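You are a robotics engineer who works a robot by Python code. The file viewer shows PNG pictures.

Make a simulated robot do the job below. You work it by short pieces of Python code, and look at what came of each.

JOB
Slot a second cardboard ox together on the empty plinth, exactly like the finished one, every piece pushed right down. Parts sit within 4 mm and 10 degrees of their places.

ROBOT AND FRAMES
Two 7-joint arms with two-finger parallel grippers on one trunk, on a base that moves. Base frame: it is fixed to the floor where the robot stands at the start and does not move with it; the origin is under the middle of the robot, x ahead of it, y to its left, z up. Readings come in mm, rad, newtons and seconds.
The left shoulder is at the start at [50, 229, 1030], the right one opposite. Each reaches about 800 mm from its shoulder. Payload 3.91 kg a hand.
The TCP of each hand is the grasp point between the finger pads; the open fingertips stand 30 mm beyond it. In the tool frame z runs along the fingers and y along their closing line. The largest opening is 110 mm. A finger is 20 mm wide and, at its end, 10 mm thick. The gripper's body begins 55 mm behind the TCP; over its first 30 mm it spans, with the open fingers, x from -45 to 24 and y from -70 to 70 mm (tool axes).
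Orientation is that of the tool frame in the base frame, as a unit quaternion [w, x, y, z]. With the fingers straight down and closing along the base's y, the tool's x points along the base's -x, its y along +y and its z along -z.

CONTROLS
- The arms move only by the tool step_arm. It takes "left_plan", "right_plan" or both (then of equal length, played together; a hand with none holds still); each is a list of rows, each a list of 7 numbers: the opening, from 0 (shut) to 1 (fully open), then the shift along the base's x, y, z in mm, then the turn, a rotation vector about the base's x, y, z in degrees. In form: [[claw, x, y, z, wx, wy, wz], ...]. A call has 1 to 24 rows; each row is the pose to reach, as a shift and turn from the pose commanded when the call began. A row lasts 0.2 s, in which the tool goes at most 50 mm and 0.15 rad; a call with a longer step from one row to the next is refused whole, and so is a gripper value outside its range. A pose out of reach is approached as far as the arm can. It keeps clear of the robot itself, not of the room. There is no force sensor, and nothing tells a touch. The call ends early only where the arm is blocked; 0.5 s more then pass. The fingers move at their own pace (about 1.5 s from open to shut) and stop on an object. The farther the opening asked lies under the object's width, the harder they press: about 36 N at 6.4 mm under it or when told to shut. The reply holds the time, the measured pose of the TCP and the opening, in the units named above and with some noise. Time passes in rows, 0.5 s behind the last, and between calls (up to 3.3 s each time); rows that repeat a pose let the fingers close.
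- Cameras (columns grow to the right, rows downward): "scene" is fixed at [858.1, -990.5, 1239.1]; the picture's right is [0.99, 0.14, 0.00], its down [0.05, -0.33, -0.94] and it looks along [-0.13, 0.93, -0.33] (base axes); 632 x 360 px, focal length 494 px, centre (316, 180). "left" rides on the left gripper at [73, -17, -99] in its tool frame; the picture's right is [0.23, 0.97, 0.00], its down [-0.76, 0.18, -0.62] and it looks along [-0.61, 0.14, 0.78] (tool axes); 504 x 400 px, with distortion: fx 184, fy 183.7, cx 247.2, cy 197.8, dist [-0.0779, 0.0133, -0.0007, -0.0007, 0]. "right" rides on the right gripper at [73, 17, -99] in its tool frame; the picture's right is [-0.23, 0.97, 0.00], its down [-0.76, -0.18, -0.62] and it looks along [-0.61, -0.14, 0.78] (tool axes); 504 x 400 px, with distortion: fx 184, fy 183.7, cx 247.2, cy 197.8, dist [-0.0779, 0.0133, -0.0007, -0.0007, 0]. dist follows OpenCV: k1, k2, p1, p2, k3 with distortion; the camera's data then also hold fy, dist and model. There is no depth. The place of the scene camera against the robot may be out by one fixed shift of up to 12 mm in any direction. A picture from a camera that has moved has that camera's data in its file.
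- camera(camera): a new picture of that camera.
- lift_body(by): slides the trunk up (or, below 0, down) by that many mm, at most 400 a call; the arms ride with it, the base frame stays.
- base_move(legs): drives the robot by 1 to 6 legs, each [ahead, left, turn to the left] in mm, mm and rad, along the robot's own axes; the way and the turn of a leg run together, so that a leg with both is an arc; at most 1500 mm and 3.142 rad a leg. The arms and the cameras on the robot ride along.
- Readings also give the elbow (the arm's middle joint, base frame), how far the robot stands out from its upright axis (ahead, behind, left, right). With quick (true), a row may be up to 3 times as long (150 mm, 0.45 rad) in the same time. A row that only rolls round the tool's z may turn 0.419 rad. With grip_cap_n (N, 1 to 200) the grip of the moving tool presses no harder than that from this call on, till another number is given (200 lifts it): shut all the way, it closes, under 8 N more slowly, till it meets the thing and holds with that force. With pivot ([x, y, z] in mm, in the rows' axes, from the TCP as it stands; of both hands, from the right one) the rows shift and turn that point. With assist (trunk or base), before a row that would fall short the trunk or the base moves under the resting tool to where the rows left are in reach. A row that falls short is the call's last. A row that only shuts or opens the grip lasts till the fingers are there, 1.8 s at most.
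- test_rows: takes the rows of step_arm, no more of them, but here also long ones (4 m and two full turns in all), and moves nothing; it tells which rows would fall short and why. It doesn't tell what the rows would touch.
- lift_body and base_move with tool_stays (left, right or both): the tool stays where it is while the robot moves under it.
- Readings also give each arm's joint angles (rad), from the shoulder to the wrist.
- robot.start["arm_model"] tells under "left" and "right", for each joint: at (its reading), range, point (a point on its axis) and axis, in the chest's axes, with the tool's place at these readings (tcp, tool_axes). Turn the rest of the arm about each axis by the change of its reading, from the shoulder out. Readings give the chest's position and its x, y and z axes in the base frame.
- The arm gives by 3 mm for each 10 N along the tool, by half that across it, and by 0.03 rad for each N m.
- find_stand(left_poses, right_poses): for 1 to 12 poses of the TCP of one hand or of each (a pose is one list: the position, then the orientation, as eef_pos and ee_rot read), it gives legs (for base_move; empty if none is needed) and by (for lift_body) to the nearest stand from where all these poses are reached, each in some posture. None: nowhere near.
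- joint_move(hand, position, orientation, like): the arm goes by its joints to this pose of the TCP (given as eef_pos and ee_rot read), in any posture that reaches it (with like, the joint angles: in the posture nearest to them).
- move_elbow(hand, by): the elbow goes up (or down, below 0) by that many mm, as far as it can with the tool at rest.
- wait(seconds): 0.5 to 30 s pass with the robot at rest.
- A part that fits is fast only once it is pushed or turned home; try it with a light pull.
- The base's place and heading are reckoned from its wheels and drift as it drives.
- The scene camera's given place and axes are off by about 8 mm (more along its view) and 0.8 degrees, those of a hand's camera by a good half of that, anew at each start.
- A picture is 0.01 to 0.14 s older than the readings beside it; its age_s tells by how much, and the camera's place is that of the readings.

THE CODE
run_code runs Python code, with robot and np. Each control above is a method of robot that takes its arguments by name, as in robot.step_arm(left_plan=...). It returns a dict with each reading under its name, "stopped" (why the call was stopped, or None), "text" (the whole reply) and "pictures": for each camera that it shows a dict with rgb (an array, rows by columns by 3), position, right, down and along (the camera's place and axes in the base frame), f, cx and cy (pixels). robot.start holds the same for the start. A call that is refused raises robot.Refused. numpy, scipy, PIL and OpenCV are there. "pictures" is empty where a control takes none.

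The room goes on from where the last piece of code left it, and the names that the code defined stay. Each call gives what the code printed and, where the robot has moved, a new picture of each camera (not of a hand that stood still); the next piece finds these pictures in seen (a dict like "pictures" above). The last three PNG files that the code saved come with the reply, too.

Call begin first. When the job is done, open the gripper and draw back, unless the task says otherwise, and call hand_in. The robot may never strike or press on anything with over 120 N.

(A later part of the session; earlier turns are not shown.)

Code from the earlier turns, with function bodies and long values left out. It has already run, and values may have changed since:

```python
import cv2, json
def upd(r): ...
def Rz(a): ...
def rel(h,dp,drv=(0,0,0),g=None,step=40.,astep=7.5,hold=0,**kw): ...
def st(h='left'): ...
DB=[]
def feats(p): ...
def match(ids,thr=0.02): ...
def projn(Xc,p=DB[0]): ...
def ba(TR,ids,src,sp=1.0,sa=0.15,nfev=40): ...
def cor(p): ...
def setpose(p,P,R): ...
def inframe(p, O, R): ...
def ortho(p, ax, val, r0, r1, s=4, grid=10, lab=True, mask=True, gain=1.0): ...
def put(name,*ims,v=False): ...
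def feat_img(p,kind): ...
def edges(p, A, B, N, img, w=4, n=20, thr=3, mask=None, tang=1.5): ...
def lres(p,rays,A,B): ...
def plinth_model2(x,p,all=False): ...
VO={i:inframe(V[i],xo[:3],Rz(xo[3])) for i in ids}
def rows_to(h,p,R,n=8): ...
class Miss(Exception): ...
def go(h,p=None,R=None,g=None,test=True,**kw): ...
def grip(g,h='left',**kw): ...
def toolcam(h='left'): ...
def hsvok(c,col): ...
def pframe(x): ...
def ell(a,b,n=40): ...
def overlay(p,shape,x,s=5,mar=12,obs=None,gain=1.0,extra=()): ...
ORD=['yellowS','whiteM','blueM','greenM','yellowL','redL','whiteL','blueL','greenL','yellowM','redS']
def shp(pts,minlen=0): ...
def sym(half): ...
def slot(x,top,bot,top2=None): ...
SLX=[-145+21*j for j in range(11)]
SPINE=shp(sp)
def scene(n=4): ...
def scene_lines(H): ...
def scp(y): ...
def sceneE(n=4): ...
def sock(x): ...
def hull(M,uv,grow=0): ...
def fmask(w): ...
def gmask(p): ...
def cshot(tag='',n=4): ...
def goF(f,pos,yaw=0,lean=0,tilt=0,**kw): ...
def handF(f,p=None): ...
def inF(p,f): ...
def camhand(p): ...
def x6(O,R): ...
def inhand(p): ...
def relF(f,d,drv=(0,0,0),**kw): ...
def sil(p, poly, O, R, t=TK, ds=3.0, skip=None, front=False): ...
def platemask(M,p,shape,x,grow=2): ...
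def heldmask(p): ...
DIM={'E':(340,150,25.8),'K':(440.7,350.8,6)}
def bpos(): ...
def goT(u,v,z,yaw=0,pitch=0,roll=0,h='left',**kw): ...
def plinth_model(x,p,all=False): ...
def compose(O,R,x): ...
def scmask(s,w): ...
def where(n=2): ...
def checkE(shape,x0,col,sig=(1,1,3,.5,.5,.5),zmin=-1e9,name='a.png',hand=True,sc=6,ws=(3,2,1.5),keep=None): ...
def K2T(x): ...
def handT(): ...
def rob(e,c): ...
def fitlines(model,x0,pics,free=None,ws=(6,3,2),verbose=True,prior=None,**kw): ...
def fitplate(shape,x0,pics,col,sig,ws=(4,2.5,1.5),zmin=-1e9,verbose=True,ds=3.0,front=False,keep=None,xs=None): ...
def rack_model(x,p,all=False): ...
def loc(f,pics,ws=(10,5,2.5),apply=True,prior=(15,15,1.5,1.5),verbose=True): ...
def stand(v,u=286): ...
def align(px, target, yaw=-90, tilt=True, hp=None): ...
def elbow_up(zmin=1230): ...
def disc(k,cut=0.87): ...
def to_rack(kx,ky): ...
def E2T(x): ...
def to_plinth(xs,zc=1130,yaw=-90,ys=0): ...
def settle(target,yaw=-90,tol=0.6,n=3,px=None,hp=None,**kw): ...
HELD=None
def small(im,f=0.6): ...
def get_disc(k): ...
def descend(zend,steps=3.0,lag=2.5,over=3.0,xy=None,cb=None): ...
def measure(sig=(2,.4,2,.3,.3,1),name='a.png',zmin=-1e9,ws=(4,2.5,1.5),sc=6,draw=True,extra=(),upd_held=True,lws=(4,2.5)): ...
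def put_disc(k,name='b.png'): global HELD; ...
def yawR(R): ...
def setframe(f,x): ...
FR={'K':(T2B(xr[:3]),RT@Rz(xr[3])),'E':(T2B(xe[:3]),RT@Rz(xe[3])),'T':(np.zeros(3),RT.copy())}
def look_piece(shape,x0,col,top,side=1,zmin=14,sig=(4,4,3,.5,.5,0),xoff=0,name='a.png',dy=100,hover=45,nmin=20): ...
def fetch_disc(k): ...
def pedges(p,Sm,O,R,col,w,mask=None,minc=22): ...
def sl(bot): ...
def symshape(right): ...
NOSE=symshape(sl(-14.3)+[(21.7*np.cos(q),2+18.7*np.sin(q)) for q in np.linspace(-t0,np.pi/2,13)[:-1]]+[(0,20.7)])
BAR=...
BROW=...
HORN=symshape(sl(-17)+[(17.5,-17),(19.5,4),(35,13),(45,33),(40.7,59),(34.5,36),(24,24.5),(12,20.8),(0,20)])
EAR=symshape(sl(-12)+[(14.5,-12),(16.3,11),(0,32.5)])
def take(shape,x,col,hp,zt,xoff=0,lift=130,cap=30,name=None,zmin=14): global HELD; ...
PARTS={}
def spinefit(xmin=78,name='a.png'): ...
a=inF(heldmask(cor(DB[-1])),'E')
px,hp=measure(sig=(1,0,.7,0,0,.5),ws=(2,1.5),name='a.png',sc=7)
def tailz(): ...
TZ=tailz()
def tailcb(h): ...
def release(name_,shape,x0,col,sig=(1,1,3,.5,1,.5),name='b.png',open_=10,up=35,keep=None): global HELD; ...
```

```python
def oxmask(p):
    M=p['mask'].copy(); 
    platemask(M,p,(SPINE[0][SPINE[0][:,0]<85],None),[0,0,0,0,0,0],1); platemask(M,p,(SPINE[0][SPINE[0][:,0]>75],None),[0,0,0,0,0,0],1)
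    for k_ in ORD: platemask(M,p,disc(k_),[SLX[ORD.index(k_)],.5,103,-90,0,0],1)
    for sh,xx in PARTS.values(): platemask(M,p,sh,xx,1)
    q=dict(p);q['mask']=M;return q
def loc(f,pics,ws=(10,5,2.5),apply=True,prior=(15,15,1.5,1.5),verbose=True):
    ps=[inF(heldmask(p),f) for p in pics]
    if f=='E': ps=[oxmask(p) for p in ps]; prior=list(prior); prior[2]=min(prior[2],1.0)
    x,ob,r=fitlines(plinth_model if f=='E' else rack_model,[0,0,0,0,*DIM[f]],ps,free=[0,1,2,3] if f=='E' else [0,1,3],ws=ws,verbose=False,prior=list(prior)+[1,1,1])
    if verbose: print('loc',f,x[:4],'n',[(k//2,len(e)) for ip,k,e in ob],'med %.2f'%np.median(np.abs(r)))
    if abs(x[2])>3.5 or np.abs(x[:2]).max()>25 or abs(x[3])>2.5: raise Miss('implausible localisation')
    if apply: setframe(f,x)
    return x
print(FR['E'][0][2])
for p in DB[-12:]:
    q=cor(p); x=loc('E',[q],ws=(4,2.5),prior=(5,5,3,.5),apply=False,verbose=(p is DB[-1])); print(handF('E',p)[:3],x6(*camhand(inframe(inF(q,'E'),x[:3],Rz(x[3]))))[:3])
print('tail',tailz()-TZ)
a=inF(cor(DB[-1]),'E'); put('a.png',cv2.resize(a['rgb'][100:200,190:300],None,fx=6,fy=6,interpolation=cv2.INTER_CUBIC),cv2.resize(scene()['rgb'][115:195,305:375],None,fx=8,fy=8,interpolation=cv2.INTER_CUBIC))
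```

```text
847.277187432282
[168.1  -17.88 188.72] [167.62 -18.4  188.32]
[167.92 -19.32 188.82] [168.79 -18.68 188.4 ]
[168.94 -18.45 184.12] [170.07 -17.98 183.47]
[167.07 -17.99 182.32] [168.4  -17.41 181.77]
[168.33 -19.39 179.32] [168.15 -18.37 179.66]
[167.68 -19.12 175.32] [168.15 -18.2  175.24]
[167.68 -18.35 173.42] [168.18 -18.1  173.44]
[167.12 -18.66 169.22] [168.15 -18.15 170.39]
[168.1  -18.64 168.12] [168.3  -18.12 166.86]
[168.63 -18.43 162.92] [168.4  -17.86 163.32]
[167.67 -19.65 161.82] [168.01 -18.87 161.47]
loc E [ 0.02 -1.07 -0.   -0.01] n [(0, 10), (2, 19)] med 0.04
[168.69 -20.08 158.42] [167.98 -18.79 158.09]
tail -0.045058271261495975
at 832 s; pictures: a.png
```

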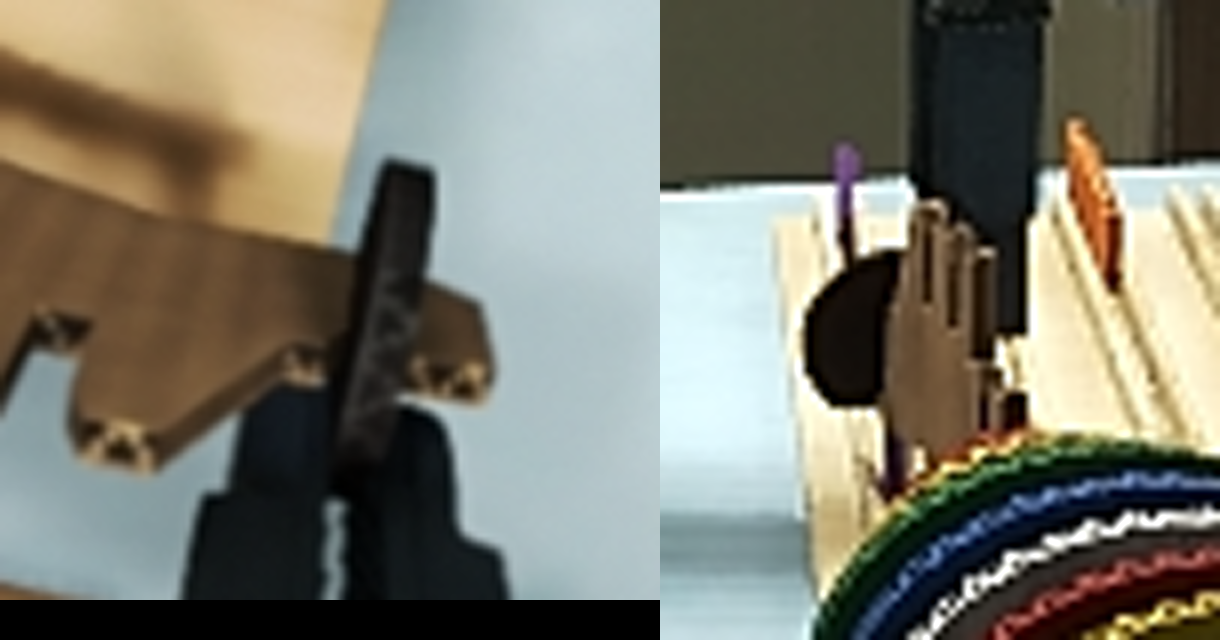

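```python
h,z=descend(151.2,steps=2.5,over=0,lag=2.5,xy=np.array([168.4,-18.4]),cb=tailcb)
x=release('nose',NOSE,[168.4,-.4,116.5,-90,0,0],'black',up=45)
r_,_=fitplate(NOSE,[169,0.5,116.5,90,0,0],[VO[i] for i in (4,5,8,9,10,11)],'black',(2,2,3,0,0,0),ws=(3,2,1.5))
```

```text
156:+0.4(-0.3,-0.3) 153:-0.5(-0.3,-0.3) 151:+0.3(-0.3,-0.2)
end [168.05 -18.62 151.49 -89.82   0.08   0.19] w 4.7 short by 0.3
black n [31, 45] med 0.17 [167.91  -0.79 116.94 -89.94   0.97   0.01]
tail -0.12904488306102735
black n [19, 42, 37, 36, 39, 40] med 0.29 [167.8    0.77 117.4   90.     0.     0.  ]
at 839 s; pictures: scene, left, b.png
```

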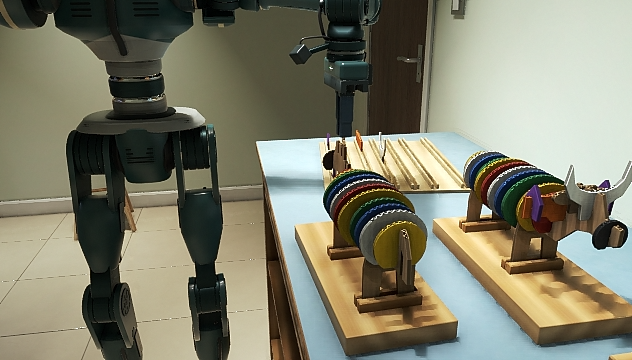

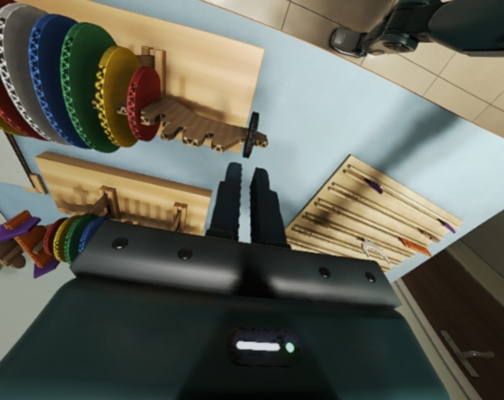

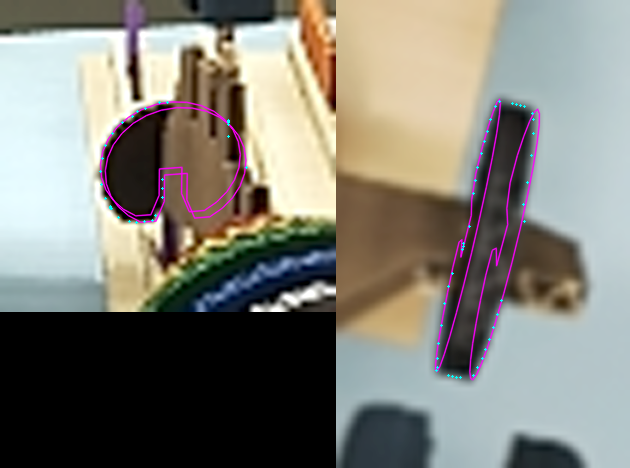

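```python
po=[VO[i] for i in (3,4,5,6,7,8,9,10,11,12,15,16,17)]
MOD={}
MOD['bar'],_=fitplate(BAR,[88,0.5,122,90,0,0],po,'orange',(2,2,3,.5,.5,.5),ws=(3,2,1.5))
MOD['brow'],_=fitplate(BROW,[110.5,0.5,141.5,90,0,0],po,'brown',(2,2,3,.5,.5,.5),ws=(3,2,1.5),keep=lambda p,Sm:np.abs(Sm[:,0])>18)
MOD['horn'],_=fitplate(HORN,[133,0.5,142,90,0,0],po,'white',(2,2,3,.5,.5,.5),ws=(3,2,1.5),keep=lambda p,Sm:Sm[:,2]>10)
MOD['earR'],_=fitplate(EAR,[88,-50.5,126,0,0,0],po,'purple',(2,2,3,.5,.5,.5),ws=(3,2,1.5))
MOD['earL'],_=fitplate(EAR,[88,51.5,126,0,0,0],po,'purple',(2,2,3,.5,.5,.5),ws=(3,2,1.5))
to_rack(160,58)
x,hp=look_piece(BAR,[142.1,58,21.2,0,0,0],'orange',40,side=-1,sig=(3,3,.3,.3,.3,0),xoff=22,dy=80,hover=60,nmin=15,zmin=16); st()
```

```text
orange n 899 med 0.46 [ 88.14   1.04 122.71  89.98   0.56  -0.38]
brown n 359 med 0.27 [110.77   0.75 141.64  90.21   0.03  -0.44]
white n 732 med 0.59 [133.47   1.43 140.73  89.54  -0.52   0.67]
purple n 622 med 0.27 [ 87.93 -50.61 126.02   0.08   0.11   0.17]
purple n 423 med 0.14 [ 88.02  53.34 125.52  -0.01  -0.05   0.17]
stand [285.63 540.35 -89.99]
loc K [-1.18 -1.94  0.   -0.07] n [(0, 32), (2, 29)] med 0.10
orange n [69, 54] med 0.35 [141.98  55.92  21.25  -0.12   0.08   0.  ]
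left T [877.   218.38 924.3 ] rpy [83.69  0.02 -0.16] w 29.4 q [0.744, 1.559, -1.269, 1.436, -1.508, 1.047, -0.276] elb [ 810.9  469.5 1261.7]
at 849 s; pictures: scene, right, left, a.png
```

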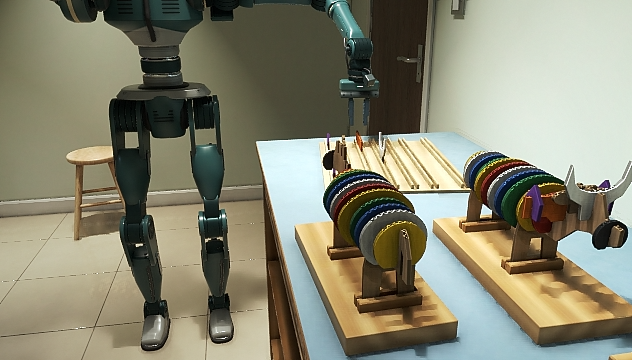

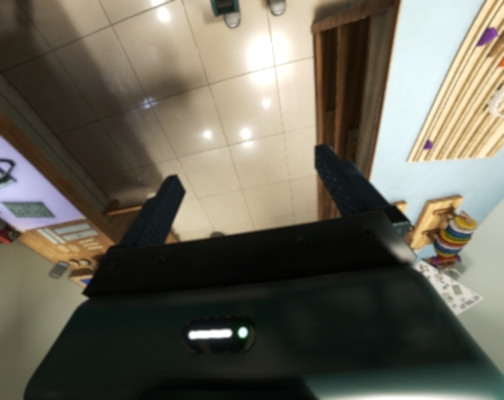

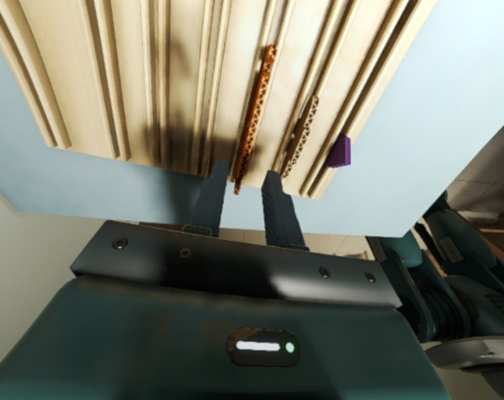

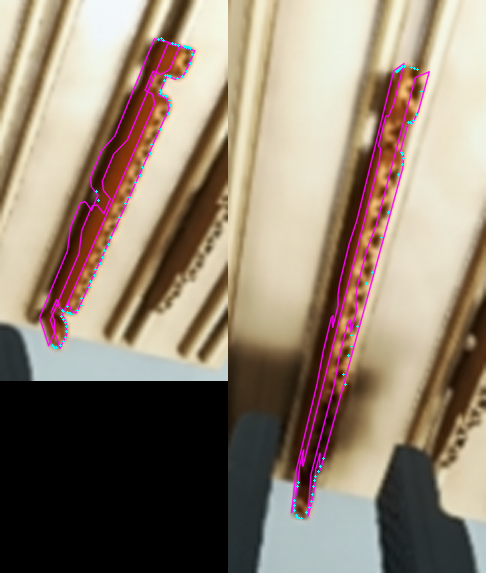

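```python
take(BAR,x,'orange',hp,53,xoff=22,zmin=15)
to_plinth(88,ys=-22)
goF('E',[87.8,0+HELD['x'][0],162+18+5-HELD['x'][2]],-90); st()
xa,xb=spinefit(name='b.png')
px,hp=measure(sig=(1.5,0,1,0,0,1),ws=(3,2,1.5),name='a.png',sc=5)
```

```text
at grip [163.36  57.43  54.64] piece [142.41  57.64  21.29] n 58
at grip [164.13  56.63  53.64] piece [142.18  56.81  21.3 ] n 61
held [-21.95   0.   -32.34   0.     0.     0.  ] 4.7
stand [291.87   4.79 -89.98]
loc E [ 5.5  -6.74 -0.12  0.44] n [(0, 11), (1, 2), (2, 36), (3, 6)] med 0.04
left T [ 736.32 -428.87 1065.3 ] rpy [5.37 0.11 0.02] w 4.7 q [0.925, 1.255, -0.827, 1.696, -1.744, 1.712, -1.148] elb [ 814.51 -139.89 1218.5 ]
brown n [64] med 0.33 [-0.5  -1.69 -0.7   0.    0.    0.  ]
brown n [64] med 0.42 [ 0.    0.25 -0.18  0.    0.    0.  ]
orange n [74, 119] med 0.37 [-22.34   0.   -34.99   0.     0.    -0.1 ]
 piece [ 89.59   1.31 182.33 -90.36  -0.    -0.02]
at 867 s; pictures: scene, right, left, b.png, a.png
```

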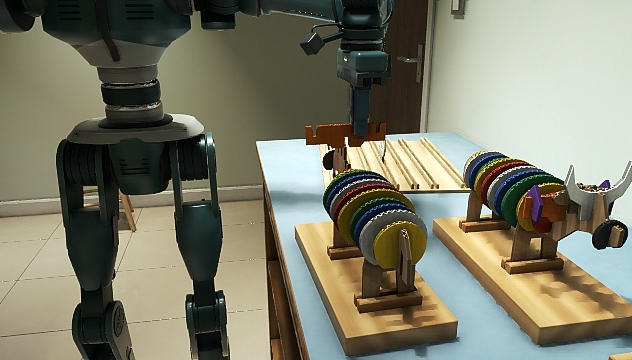

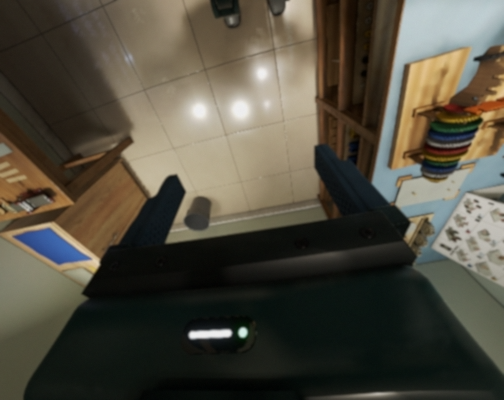

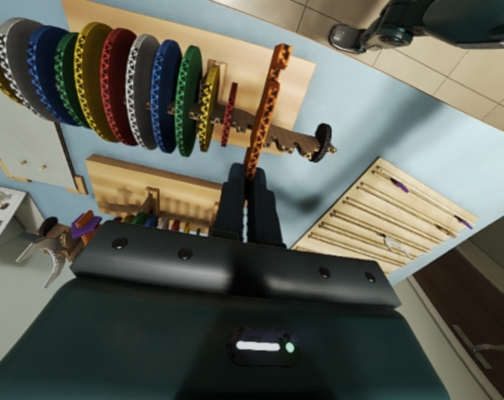

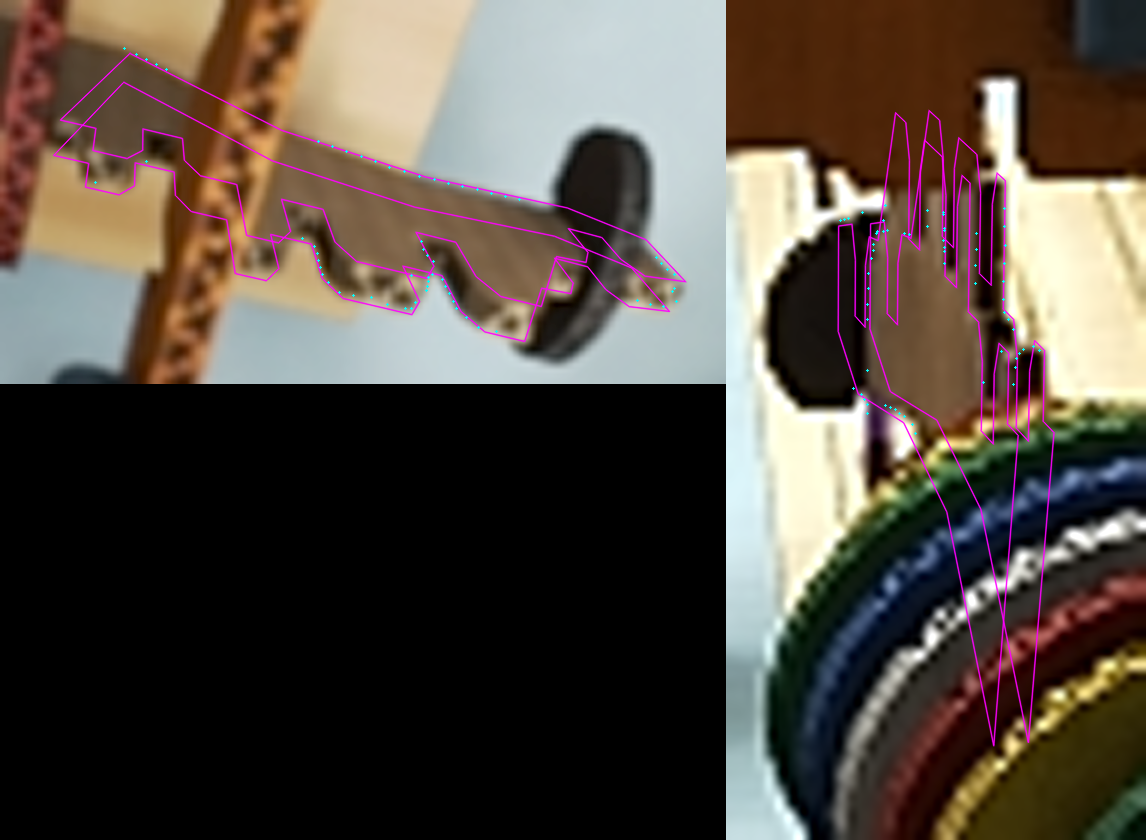

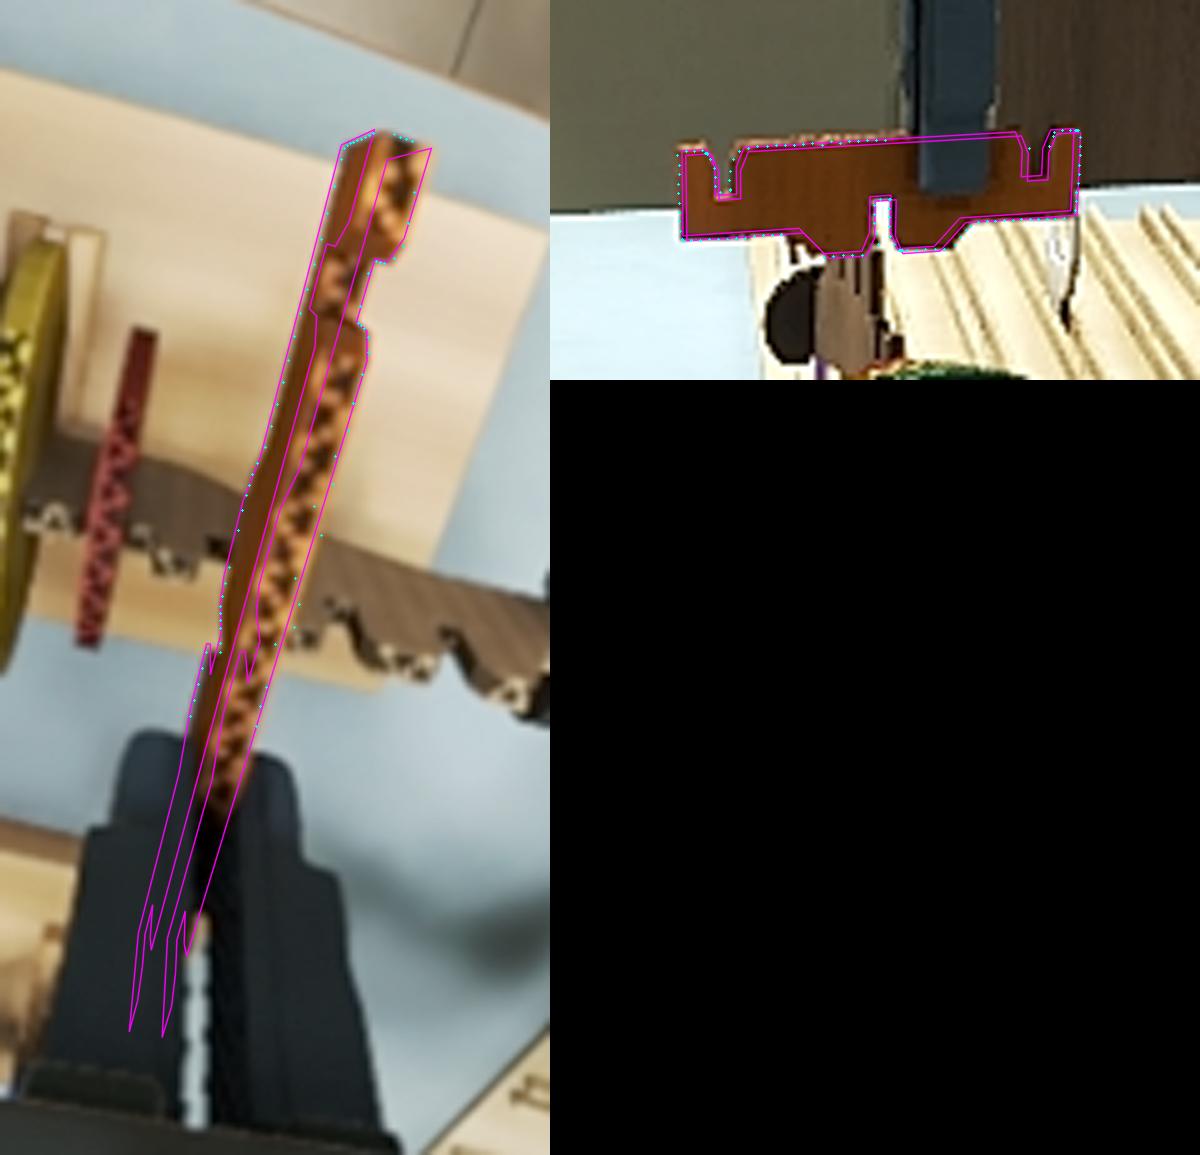

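```python
align(px,(88.0,-0.4),hp=hp); relF('E',[0,0,-15],step=8)
px,hp=settle((88.0,-0.4),sig=(1,0,.5,0,0,.3),ws=(2,1.5),draw=False)
TZ=tailz()
h,z=descend(122.8-HELD['x'][2],steps=3,over=0,lag=2.5,xy=np.array([88.0,-0.4])+hp[:2]-px[:2],cb=tailcb)
if h[2]+HELD['x'][2]<125: x=release('bar',BAR,[88,-.4,121,-90,0,0],'orange',up=50,keep=lambda p,Sm:(Sm[:,2]>0)|('dist' in p))
```

```text
align [-1.45 -1.73  0.  ] [ 0.02 -0.    0.36]
orange n [71, 127] med 0.32 [-22.28   0.   -34.83   0.     0.    -0.19]
 piece [ 88.26  -0.27 168.27 -89.86   0.04  -0.18]
200:-0.4(0.3,0.1) 197:+0.0(0.3,0.6) 194:-0.3(0.4,0.7) 191:-0.3(0.4,0.7) 188:+0.6(-0.0,0.1) 185:+0.1(0.0,0.1) 182:+0.2(0.0,-0.0) 179:+0.3(-0.3,-0.1) 176:+0.2(-0.3,-0.8) 173:+0.2(-0.0,-0.2) 170:+0.2(0.2,-0.2) 167:+0.4(0.1,0.0) 164:+0.7(-0.1,0.0) 161:-0.3(0.2,0.2) 158:-0.2(0.5,0.2) 158:+0.3(0.6,-0.2)
end [ 88.64 -22.93 157.91 -89.82  -0.05   0.03] w 4.7 short by 0.3
orange n [77, 77] med 0.20 [ 87.8   -0.45 122.66 -90.12   1.16  -0.38]
tail 0.10270176403500386
at 889 s; pictures: scene, left, b.png
```

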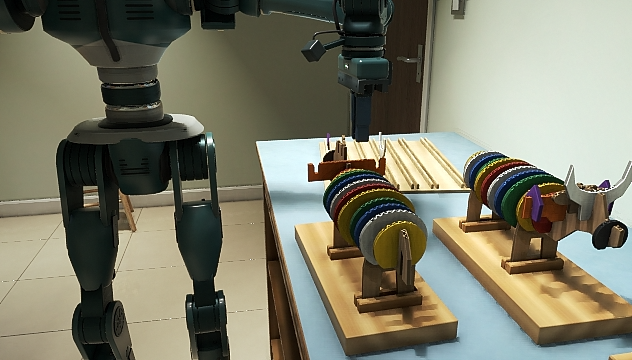

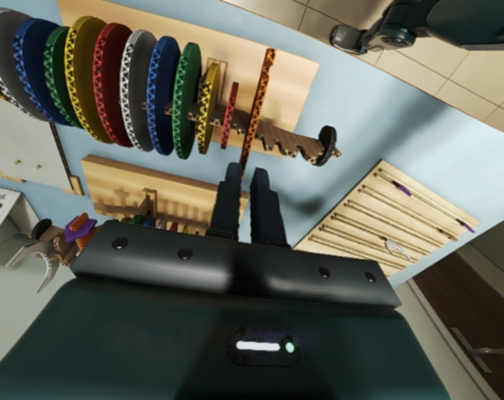

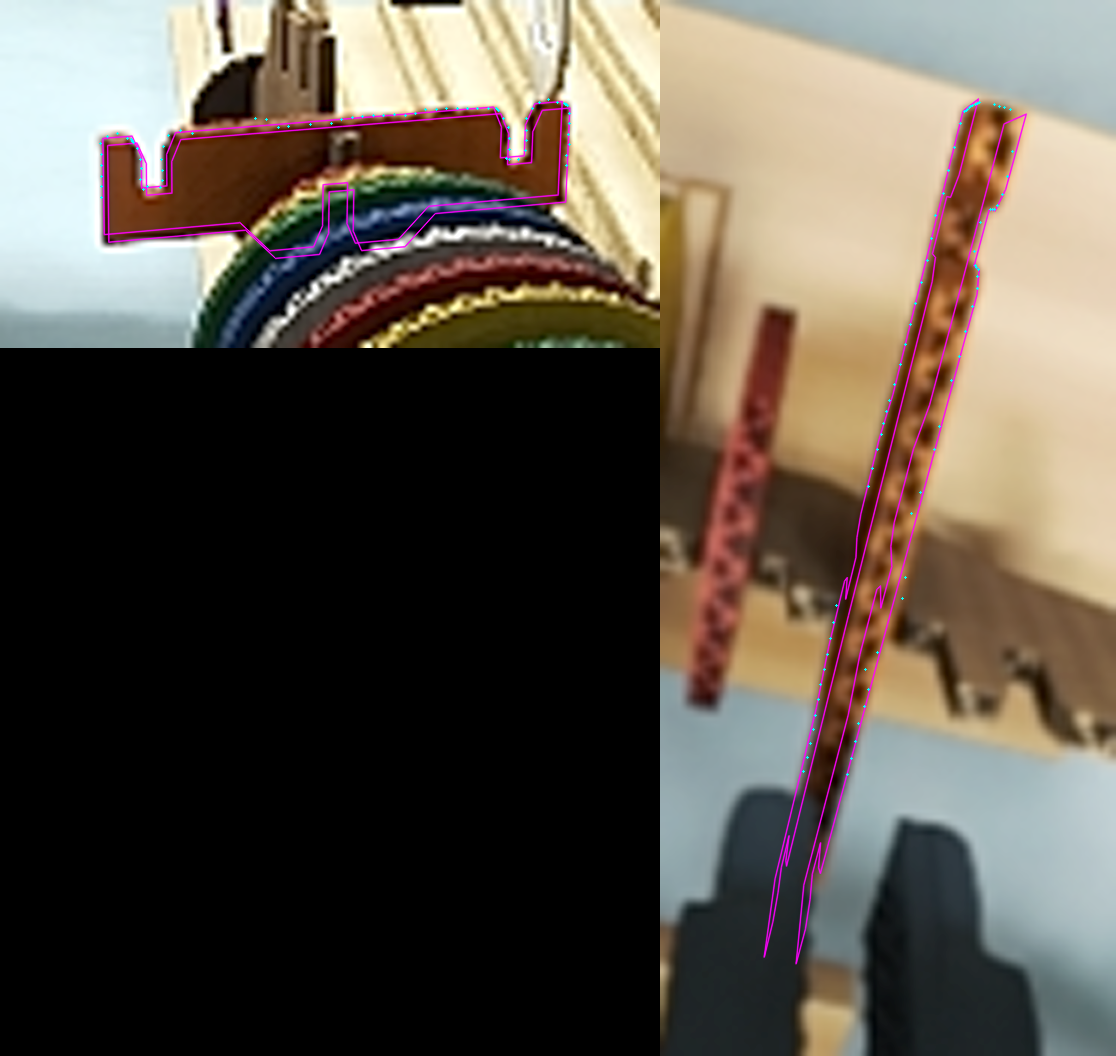

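```python
to_rack(160,104)
x,hp=look_piece(BROW,[142.1,104.2,18.3,0,0,0],'brown',38,side=-1,sig=(3,3,.3,.3,.3,0),xoff=18,dy=80,hover=60,nmin=15,zmin=17,name='c.png')
if abs(x[0]-142.1)>3 or abs(x[1]-104.2)>3: raise Miss('brow fit')
take(BROW,x,'brown',hp,49.5,xoff=18,zmin=16)
to_plinth(110.7,ys=-18)
goF('E',[110.6,-0.4+HELD['x'][0],162+17+8-HELD['x'][2]],-90); st()
px,hp=measure(sig=(1.5,0,1,0,0,1),ws=(3,2,1.5),name='a.png',sc=6)
```

```text
elbow 1222.2 -> 1262.2
stand [275.16 535.63 -89.17]
loc K [-1.76 -2.97  0.    0.13] n [(0, 34), (2, 28)] med 0.09
brown n [45, 37] med 0.37 [142.28 102.86  18.27  -0.07   0.     0.  ]
at grip [160.5  104.62  50.66] piece [141.71 102.92  18.25] n 38
at grip [160.41 104.59  49.74] piece [142.38 102.12  18.36] n 42
at grip [159.61 101.29  48.7 ] piece [141.94 103.59  18.25] n 37
held [-17.66   0.   -30.45   0.     0.     0.  ] 5.2
stand [281.61  30.49 -90.16]
loc E [ 9.93 -1.03 -0.22  0.24] n [(0, 10), (1, 3), (2, 38), (3, 4)] med 0.02
left T [ 733.93 -399.37 1063.1 ] rpy [5.95 0.   0.  ] w 5.2 q [1.093, 1.299, -1.051, 1.717, -1.688, 1.644, -1.119] elb [ 819.36 -108.69 1236.1 ]
brown n [46, 58] med 0.54 [-17.64   0.   -31.4    0.     0.    -0.87]
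 piece [110.78  -0.19 185.51 -90.05  -0.03  -0.89]
at 921 s; pictures: scene, right, left, c.png, a.png
```

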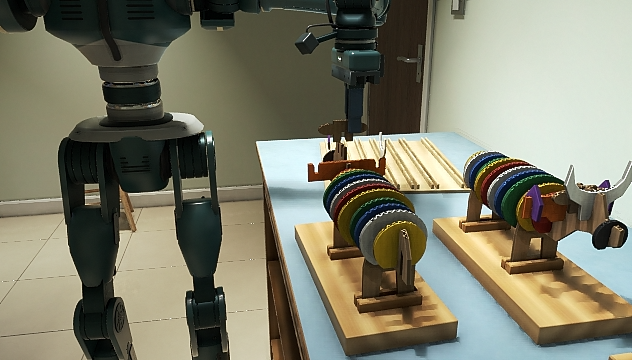

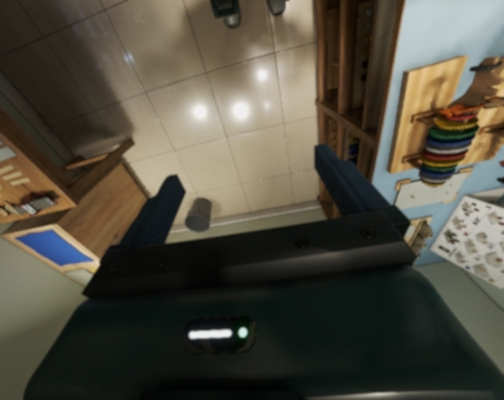

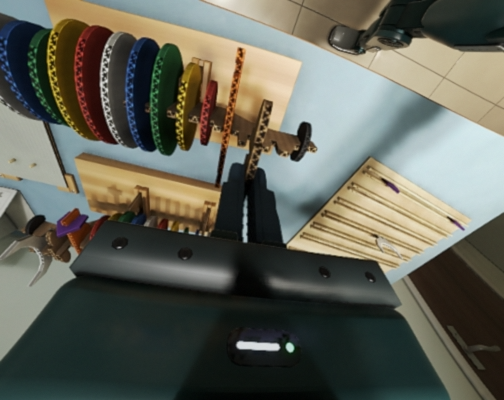

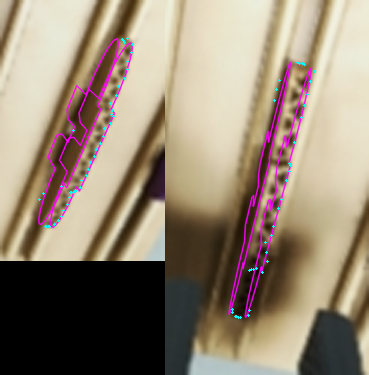

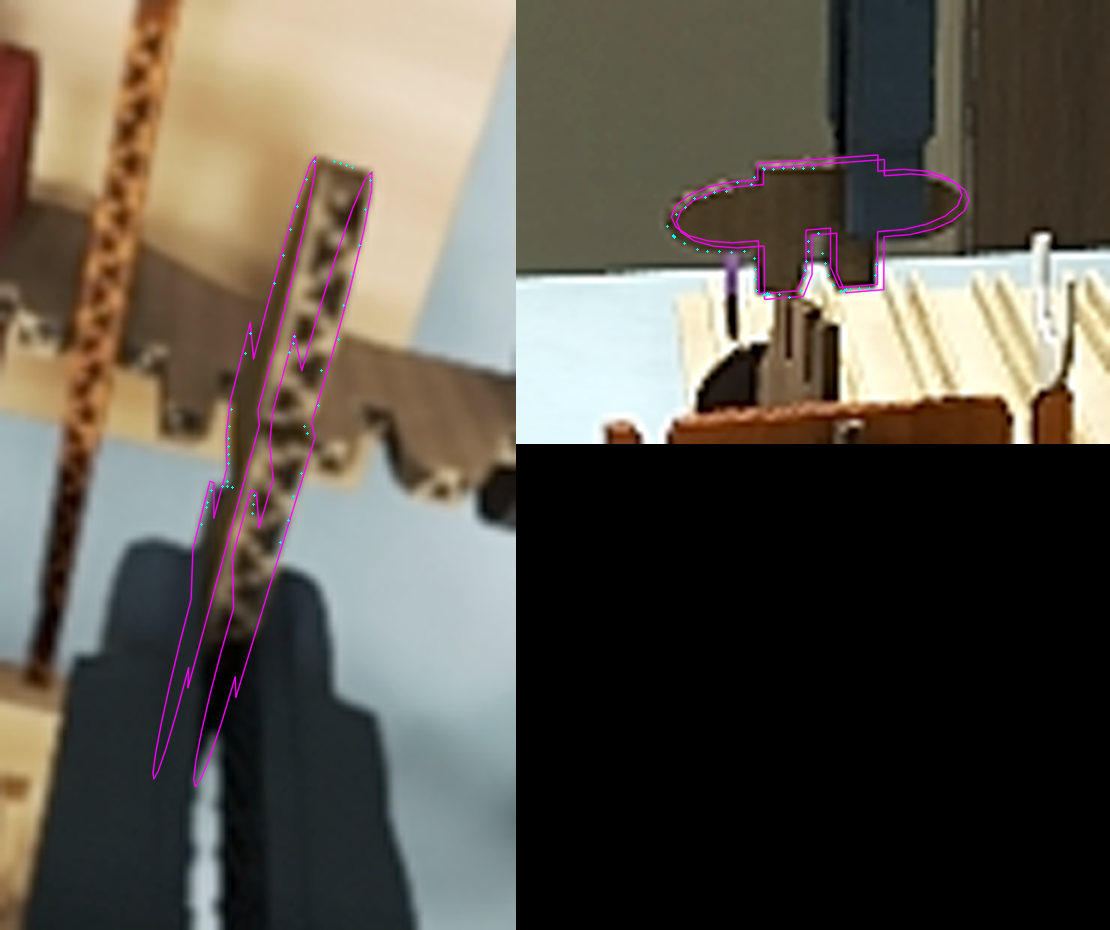

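```python
HELD['x'][5]=0; TZ=tailz()
h,z=descend(142.6-HELD['x'][2],steps=3,over=0,lag=2.5,xy=np.array([110.6,-0.6])+hp[:2]-px[:2],cb=tailcb)
if h[2]+HELD['x'][2]<145: x=release('brow',BROW,[110.6,-.4,141,-90,0,0],'brown',up=45,keep=lambda p,Sm:(np.abs(Sm[:,0])>16)|(Sm[:,2]>18))
```

```text
214:+0.4(0.2,0.4) 211:+0.6(0.4,0.4) 208:+1.0(0.2,0.4) 205:+1.2(0.3,0.5) 202:+1.1(0.2,0.6) 199:+1.0(0.2,-0.3) 196:+1.1(0.0,-0.3) 193:+1.4(1.1,-0.5) 190:+1.4(0.0,-0.1) 187:+1.6(-0.1,-0.2) 184:+1.8(-1.1,0.2) 181:+1.4(0.2,-0.2) 178:+1.8(0.3,-0.2) 175:+1.3(0.2,0.0) 174:+1.1(1.2,-0.4)
end [111.82 -18.59 175.08 -90.05  -0.04   0.  ] w 5.2 short by 1.1
brown n [60, 57] med 0.32 [110.62  -0.28 140.36 -89.9    0.37  -0.15]
tail -0.11625551122327238
at 939 s; pictures: scene, left, b.png
```

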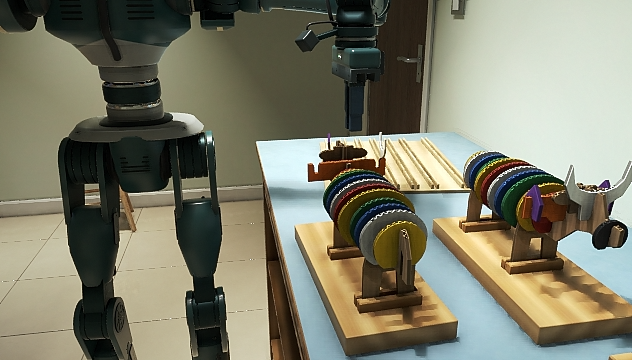

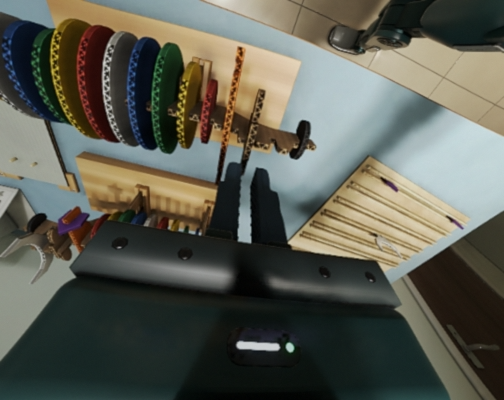

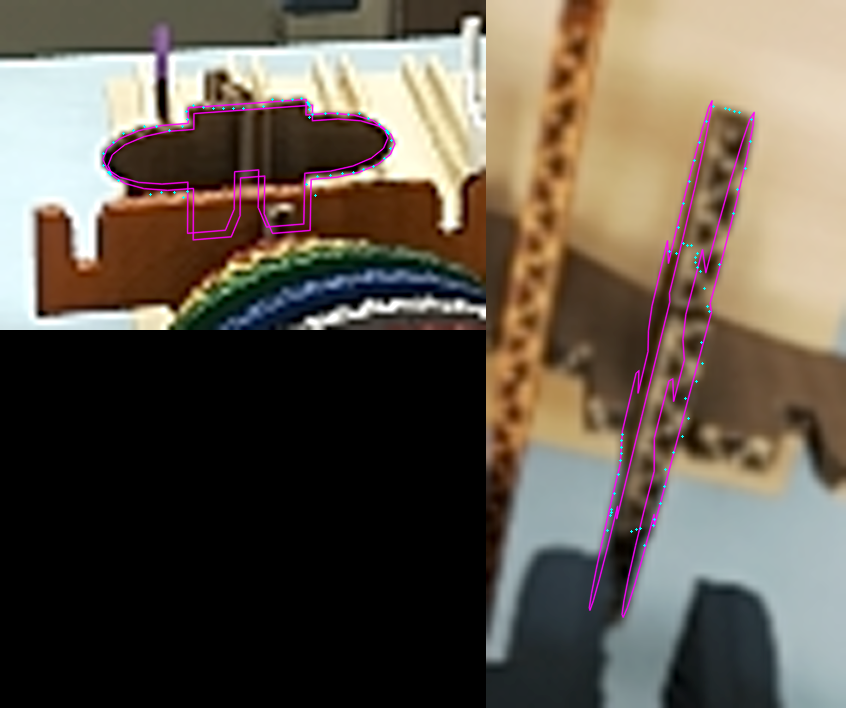

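```python
to_rack(18,12)
x,hp=look_piece(HORN,[0,12,18.3,0,0,0],'white',78,side=1,sig=(3,3,.5,.3,.3,0),xoff=18,dy=90,hover=45,nmin=15,zmin=17,name='c.png')
if abs(x[0])>3 or abs(x[1]-12)>3: raise Miss('horn fit')
take(HORN,x,'white',hp,52.5,xoff=18,zmin=16)
to_plinth(133.5,ys=-18)
goF('E',[133.3,-0.6+HELD['x'][0],162+17+8-HELD['x'][2]],-90); st()
px,hp=measure(sig=(1.5,0,1,0,0,.5),ws=(3,2,1.5),name='a.png',sc=5)
```

```text
stand [284.97 387.67 -89.71]
loc K [-2.18 -3.53  0.   -0.41] n [(0, 32), (2, 28)] med 0.15
white n [75, 76] med 0.33 [ 0.61 11.83 17.92  0.16 -0.22  0.  ]
at grip [16.95 12.9  53.14] piece [-0.15 10.93 17.9 ] n 47
at grip [17.93 10.15 53.41] piece [ 0.75 10.78 17.94] n 44
at grip [18.77 11.78 52.64] piece [ 0.51 11.45 17.92] n 49
held [-18.26   0.   -34.72   0.     0.     0.  ] 5.4
stand [280.48  52.23 -89.75]
loc E [-0.56  2.55 -0.2   0.39] n [(0, 8), (1, 2), (2, 34), (3, 3)] med 0.02
left T [ 731.95 -381.11 1070.4 ] rpy [ 6.31 -0.07  0.34] w 5.4 q [0.976, 1.208, -0.855, 1.667, -1.756, 1.744, -1.126] elb [ 806.06 -101.01 1214.5 ]
white n [54, 41] med 0.40 [-18.3    0.   -34.69   0.     0.     0.59]
 piece [130.93   0.02 189.47 -89.77   0.33   0.55]
at 967 s; pictures: scene, right, left, c.png, a.png
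```

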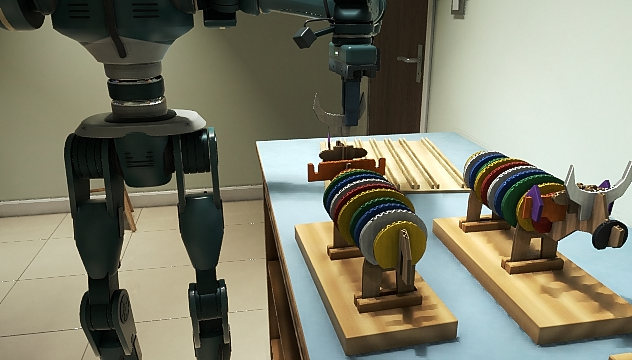

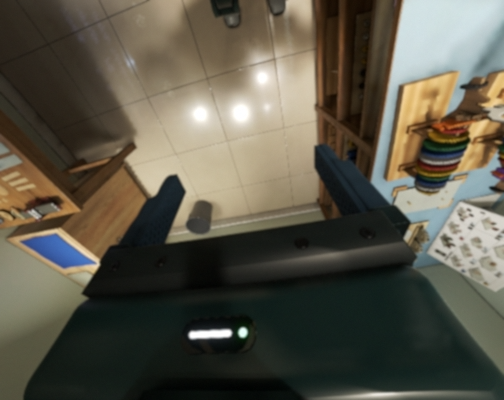

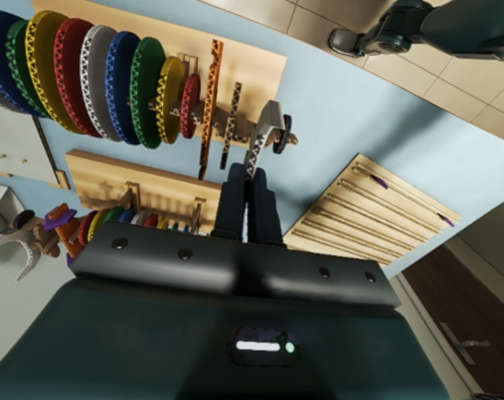

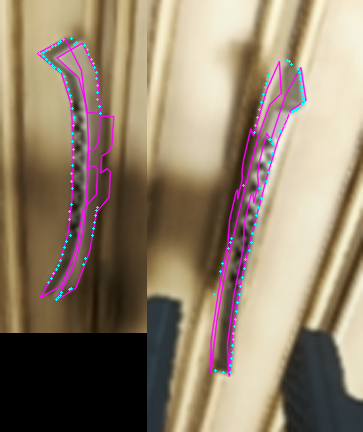

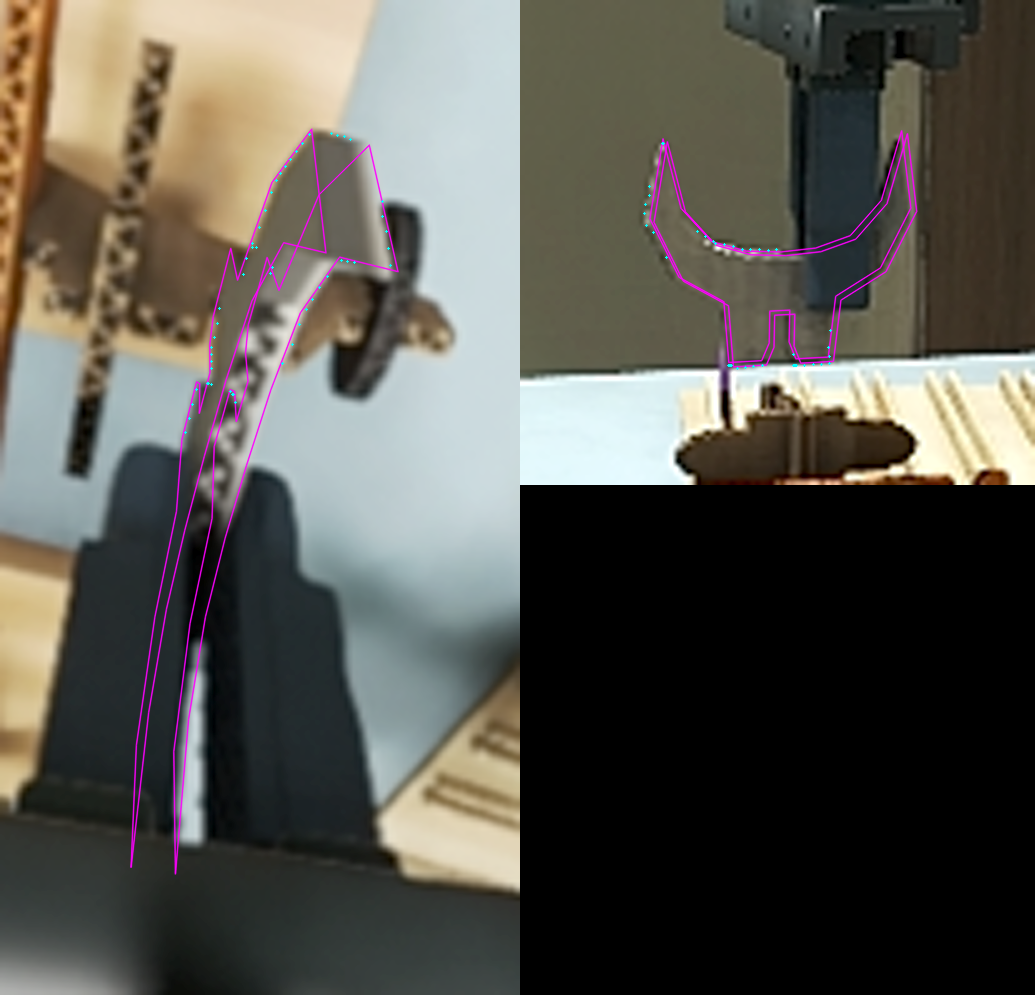

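```python
HELD['x'][5]=0.1
px,hp=settle((133.4,-0.7),sig=(.5,0,.5,0,0,0),ws=(2,1.5),draw=False)
TZ=tailz()
h,z=descend(142.2-HELD['x'][2],steps=3,over=0,lag=2.5,xy=np.array([133.4,-0.7])+hp[:2]-px[:2],cb=tailcb)
if h[2]+HELD['x'][2]<145: x=release('horn',HORN,[133.4,-.4,140.5,-90,0,0],'white',up=80,keep=lambda p,Sm:Sm[:,2]>10)
```

```text
white n [50, 40] med 0.39 [-18.03   0.   -34.52   0.     0.     0.1 ]
 piece [130.95  -0.25 189.42 -89.77   0.33   0.07]
align [ 2.45 -0.45  0.  ] [-0.  0. -0.]
white n [47, 45] med 0.44 [-18.07   0.   -34.53   0.     0.     0.1 ]
 piece [133.64  -0.8  188.68 -89.77   0.3    0.08]
220:-0.4(0.2,1.0) 217:-0.4(-0.0,0.0) 214:-0.3(0.2,0.9) 211:+0.6(1.1,-0.4) 208:-0.2(0.1,-0.1) 205:+0.2(0.1,-0.4) 202:+0.6(-0.3,-0.3) 199:+0.3(0.2,-0.2) 196:+0.0(-0.0,-0.2) 193:-0.5(0.0,0.0) 190:+0.2(0.9,-0.2) 187:-0.3(-1.0,0.1) 184:+0.3(-0.1,0.1) 181:-0.5(0.1,0.4) 178:-0.5(-0.0,0.2) 177:+0.9(-0.1,0.3)
end [133.19 -18.43 177.61 -89.77   0.33  -0.02] w 5.4 short by 0.9
white n [55, 54] med 0.58 [133.39  -0.77 140.23 -89.68   1.45   0.1 ]
tail 0.4258588005274504
at 990 s; pictures: scene, left, b.png
```

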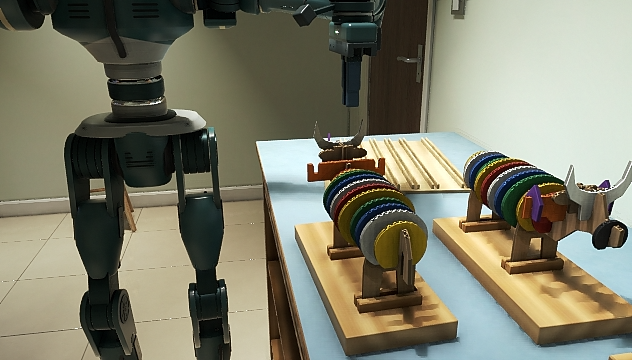

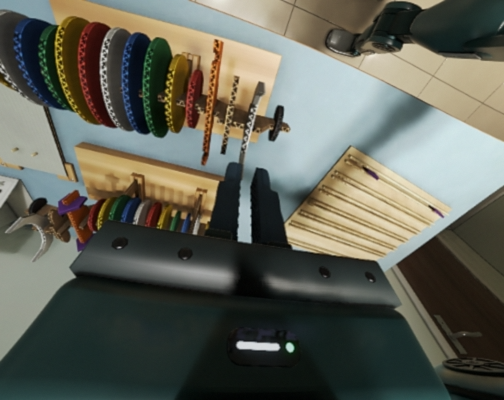

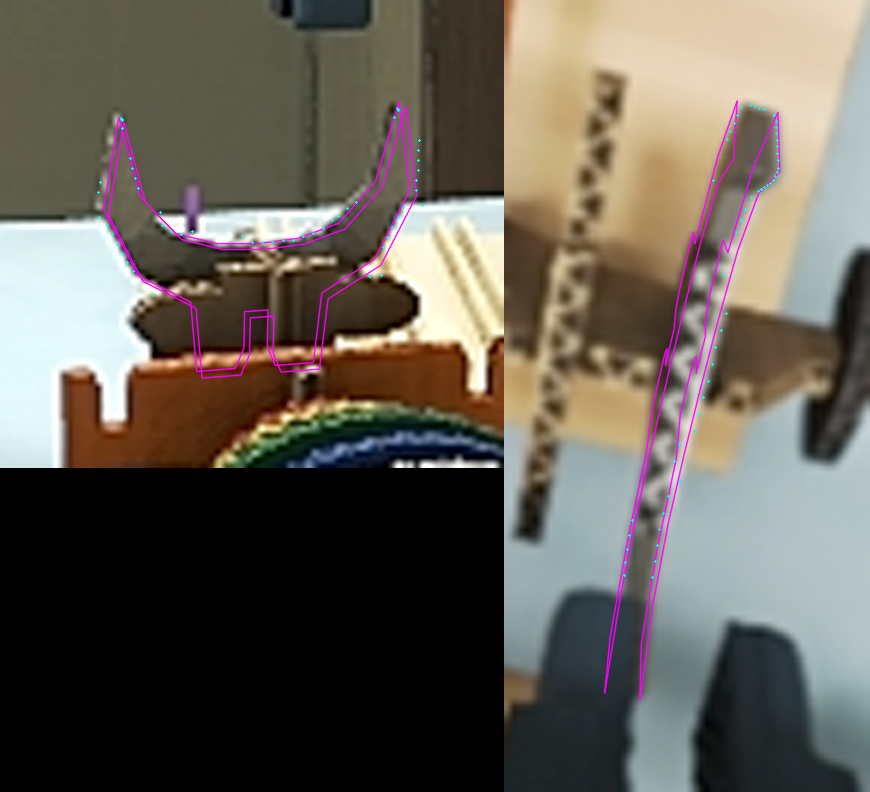

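```python
def to_rack(kx,ky):
    t=K2T([kx,ky,0]); du=t[0]-515; dv=min(280,np.sqrt(max(525**2-du**2,60**2)))
    hT=handT()
    if hT[2]<1130: rel('left',[0,0,1135-hT[2]])
    grip(30/110); elbow_up()
    stand(t[1]+50+dv); elbow_up()
    hT=handT(); goT((hT[0]+t[0]-80)/2,(hT[1]+t[1])/2,1110,45 if abs(hT[3])<45 else 83); elbow_up()
def get_ear(kx):
    to_rack(kx,150)
    x,hp=look_piece(EAR,[kx,150.4,14.6,0,0,0],'purple',47,side=-1,sig=(3,3,.3,.3,.3,0),dy=80,hover=55,nmin=10,zmin=16,name='c.png')
    if abs(x[0]-kx)>3.5 or abs(x[1]-150.4)>3.5: raise Miss('ear fit')
    take(EAR,x,'purple',hp,62.3,zmin=16)
get_ear(142.2)
to_plinth(88,zc=1150,yaw=0,ys=51.5); st()
```

```text
elbow 1228.2 -> 1260.2
stand [283.47 527.4  -89.66]
loc K [-5.69 -0.93  0.   -0.22] n [(0, 33), (2, 27)] med 0.10
purple n [27, 25] med 0.28 [141.99 149.03  14.68  -0.03   0.02   0.  ]
at grip [141.86 151.14  62.27] piece [142.15 150.48  14.71] n 21
held [  0.29   0.   -47.56   0.     0.     0.  ] 5.3
stand [284.57  -6.92 -90.42]
loc E [ 5.69 -2.73 -0.14  0.18] n [(0, 1), (2, 15), (3, 7)] med 0.05
left T [ 662.96 -436.24 1138.3 ] rpy [95.92 -0.03 -0.25] w 5.3 q [1.201, 1.155, -0.929, 1.822, -1.646, 1.901, 0.677] elb [ 800.25 -187.19 1232.9 ]
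at 1015 s; pictures: scene, right, left, c.png
```

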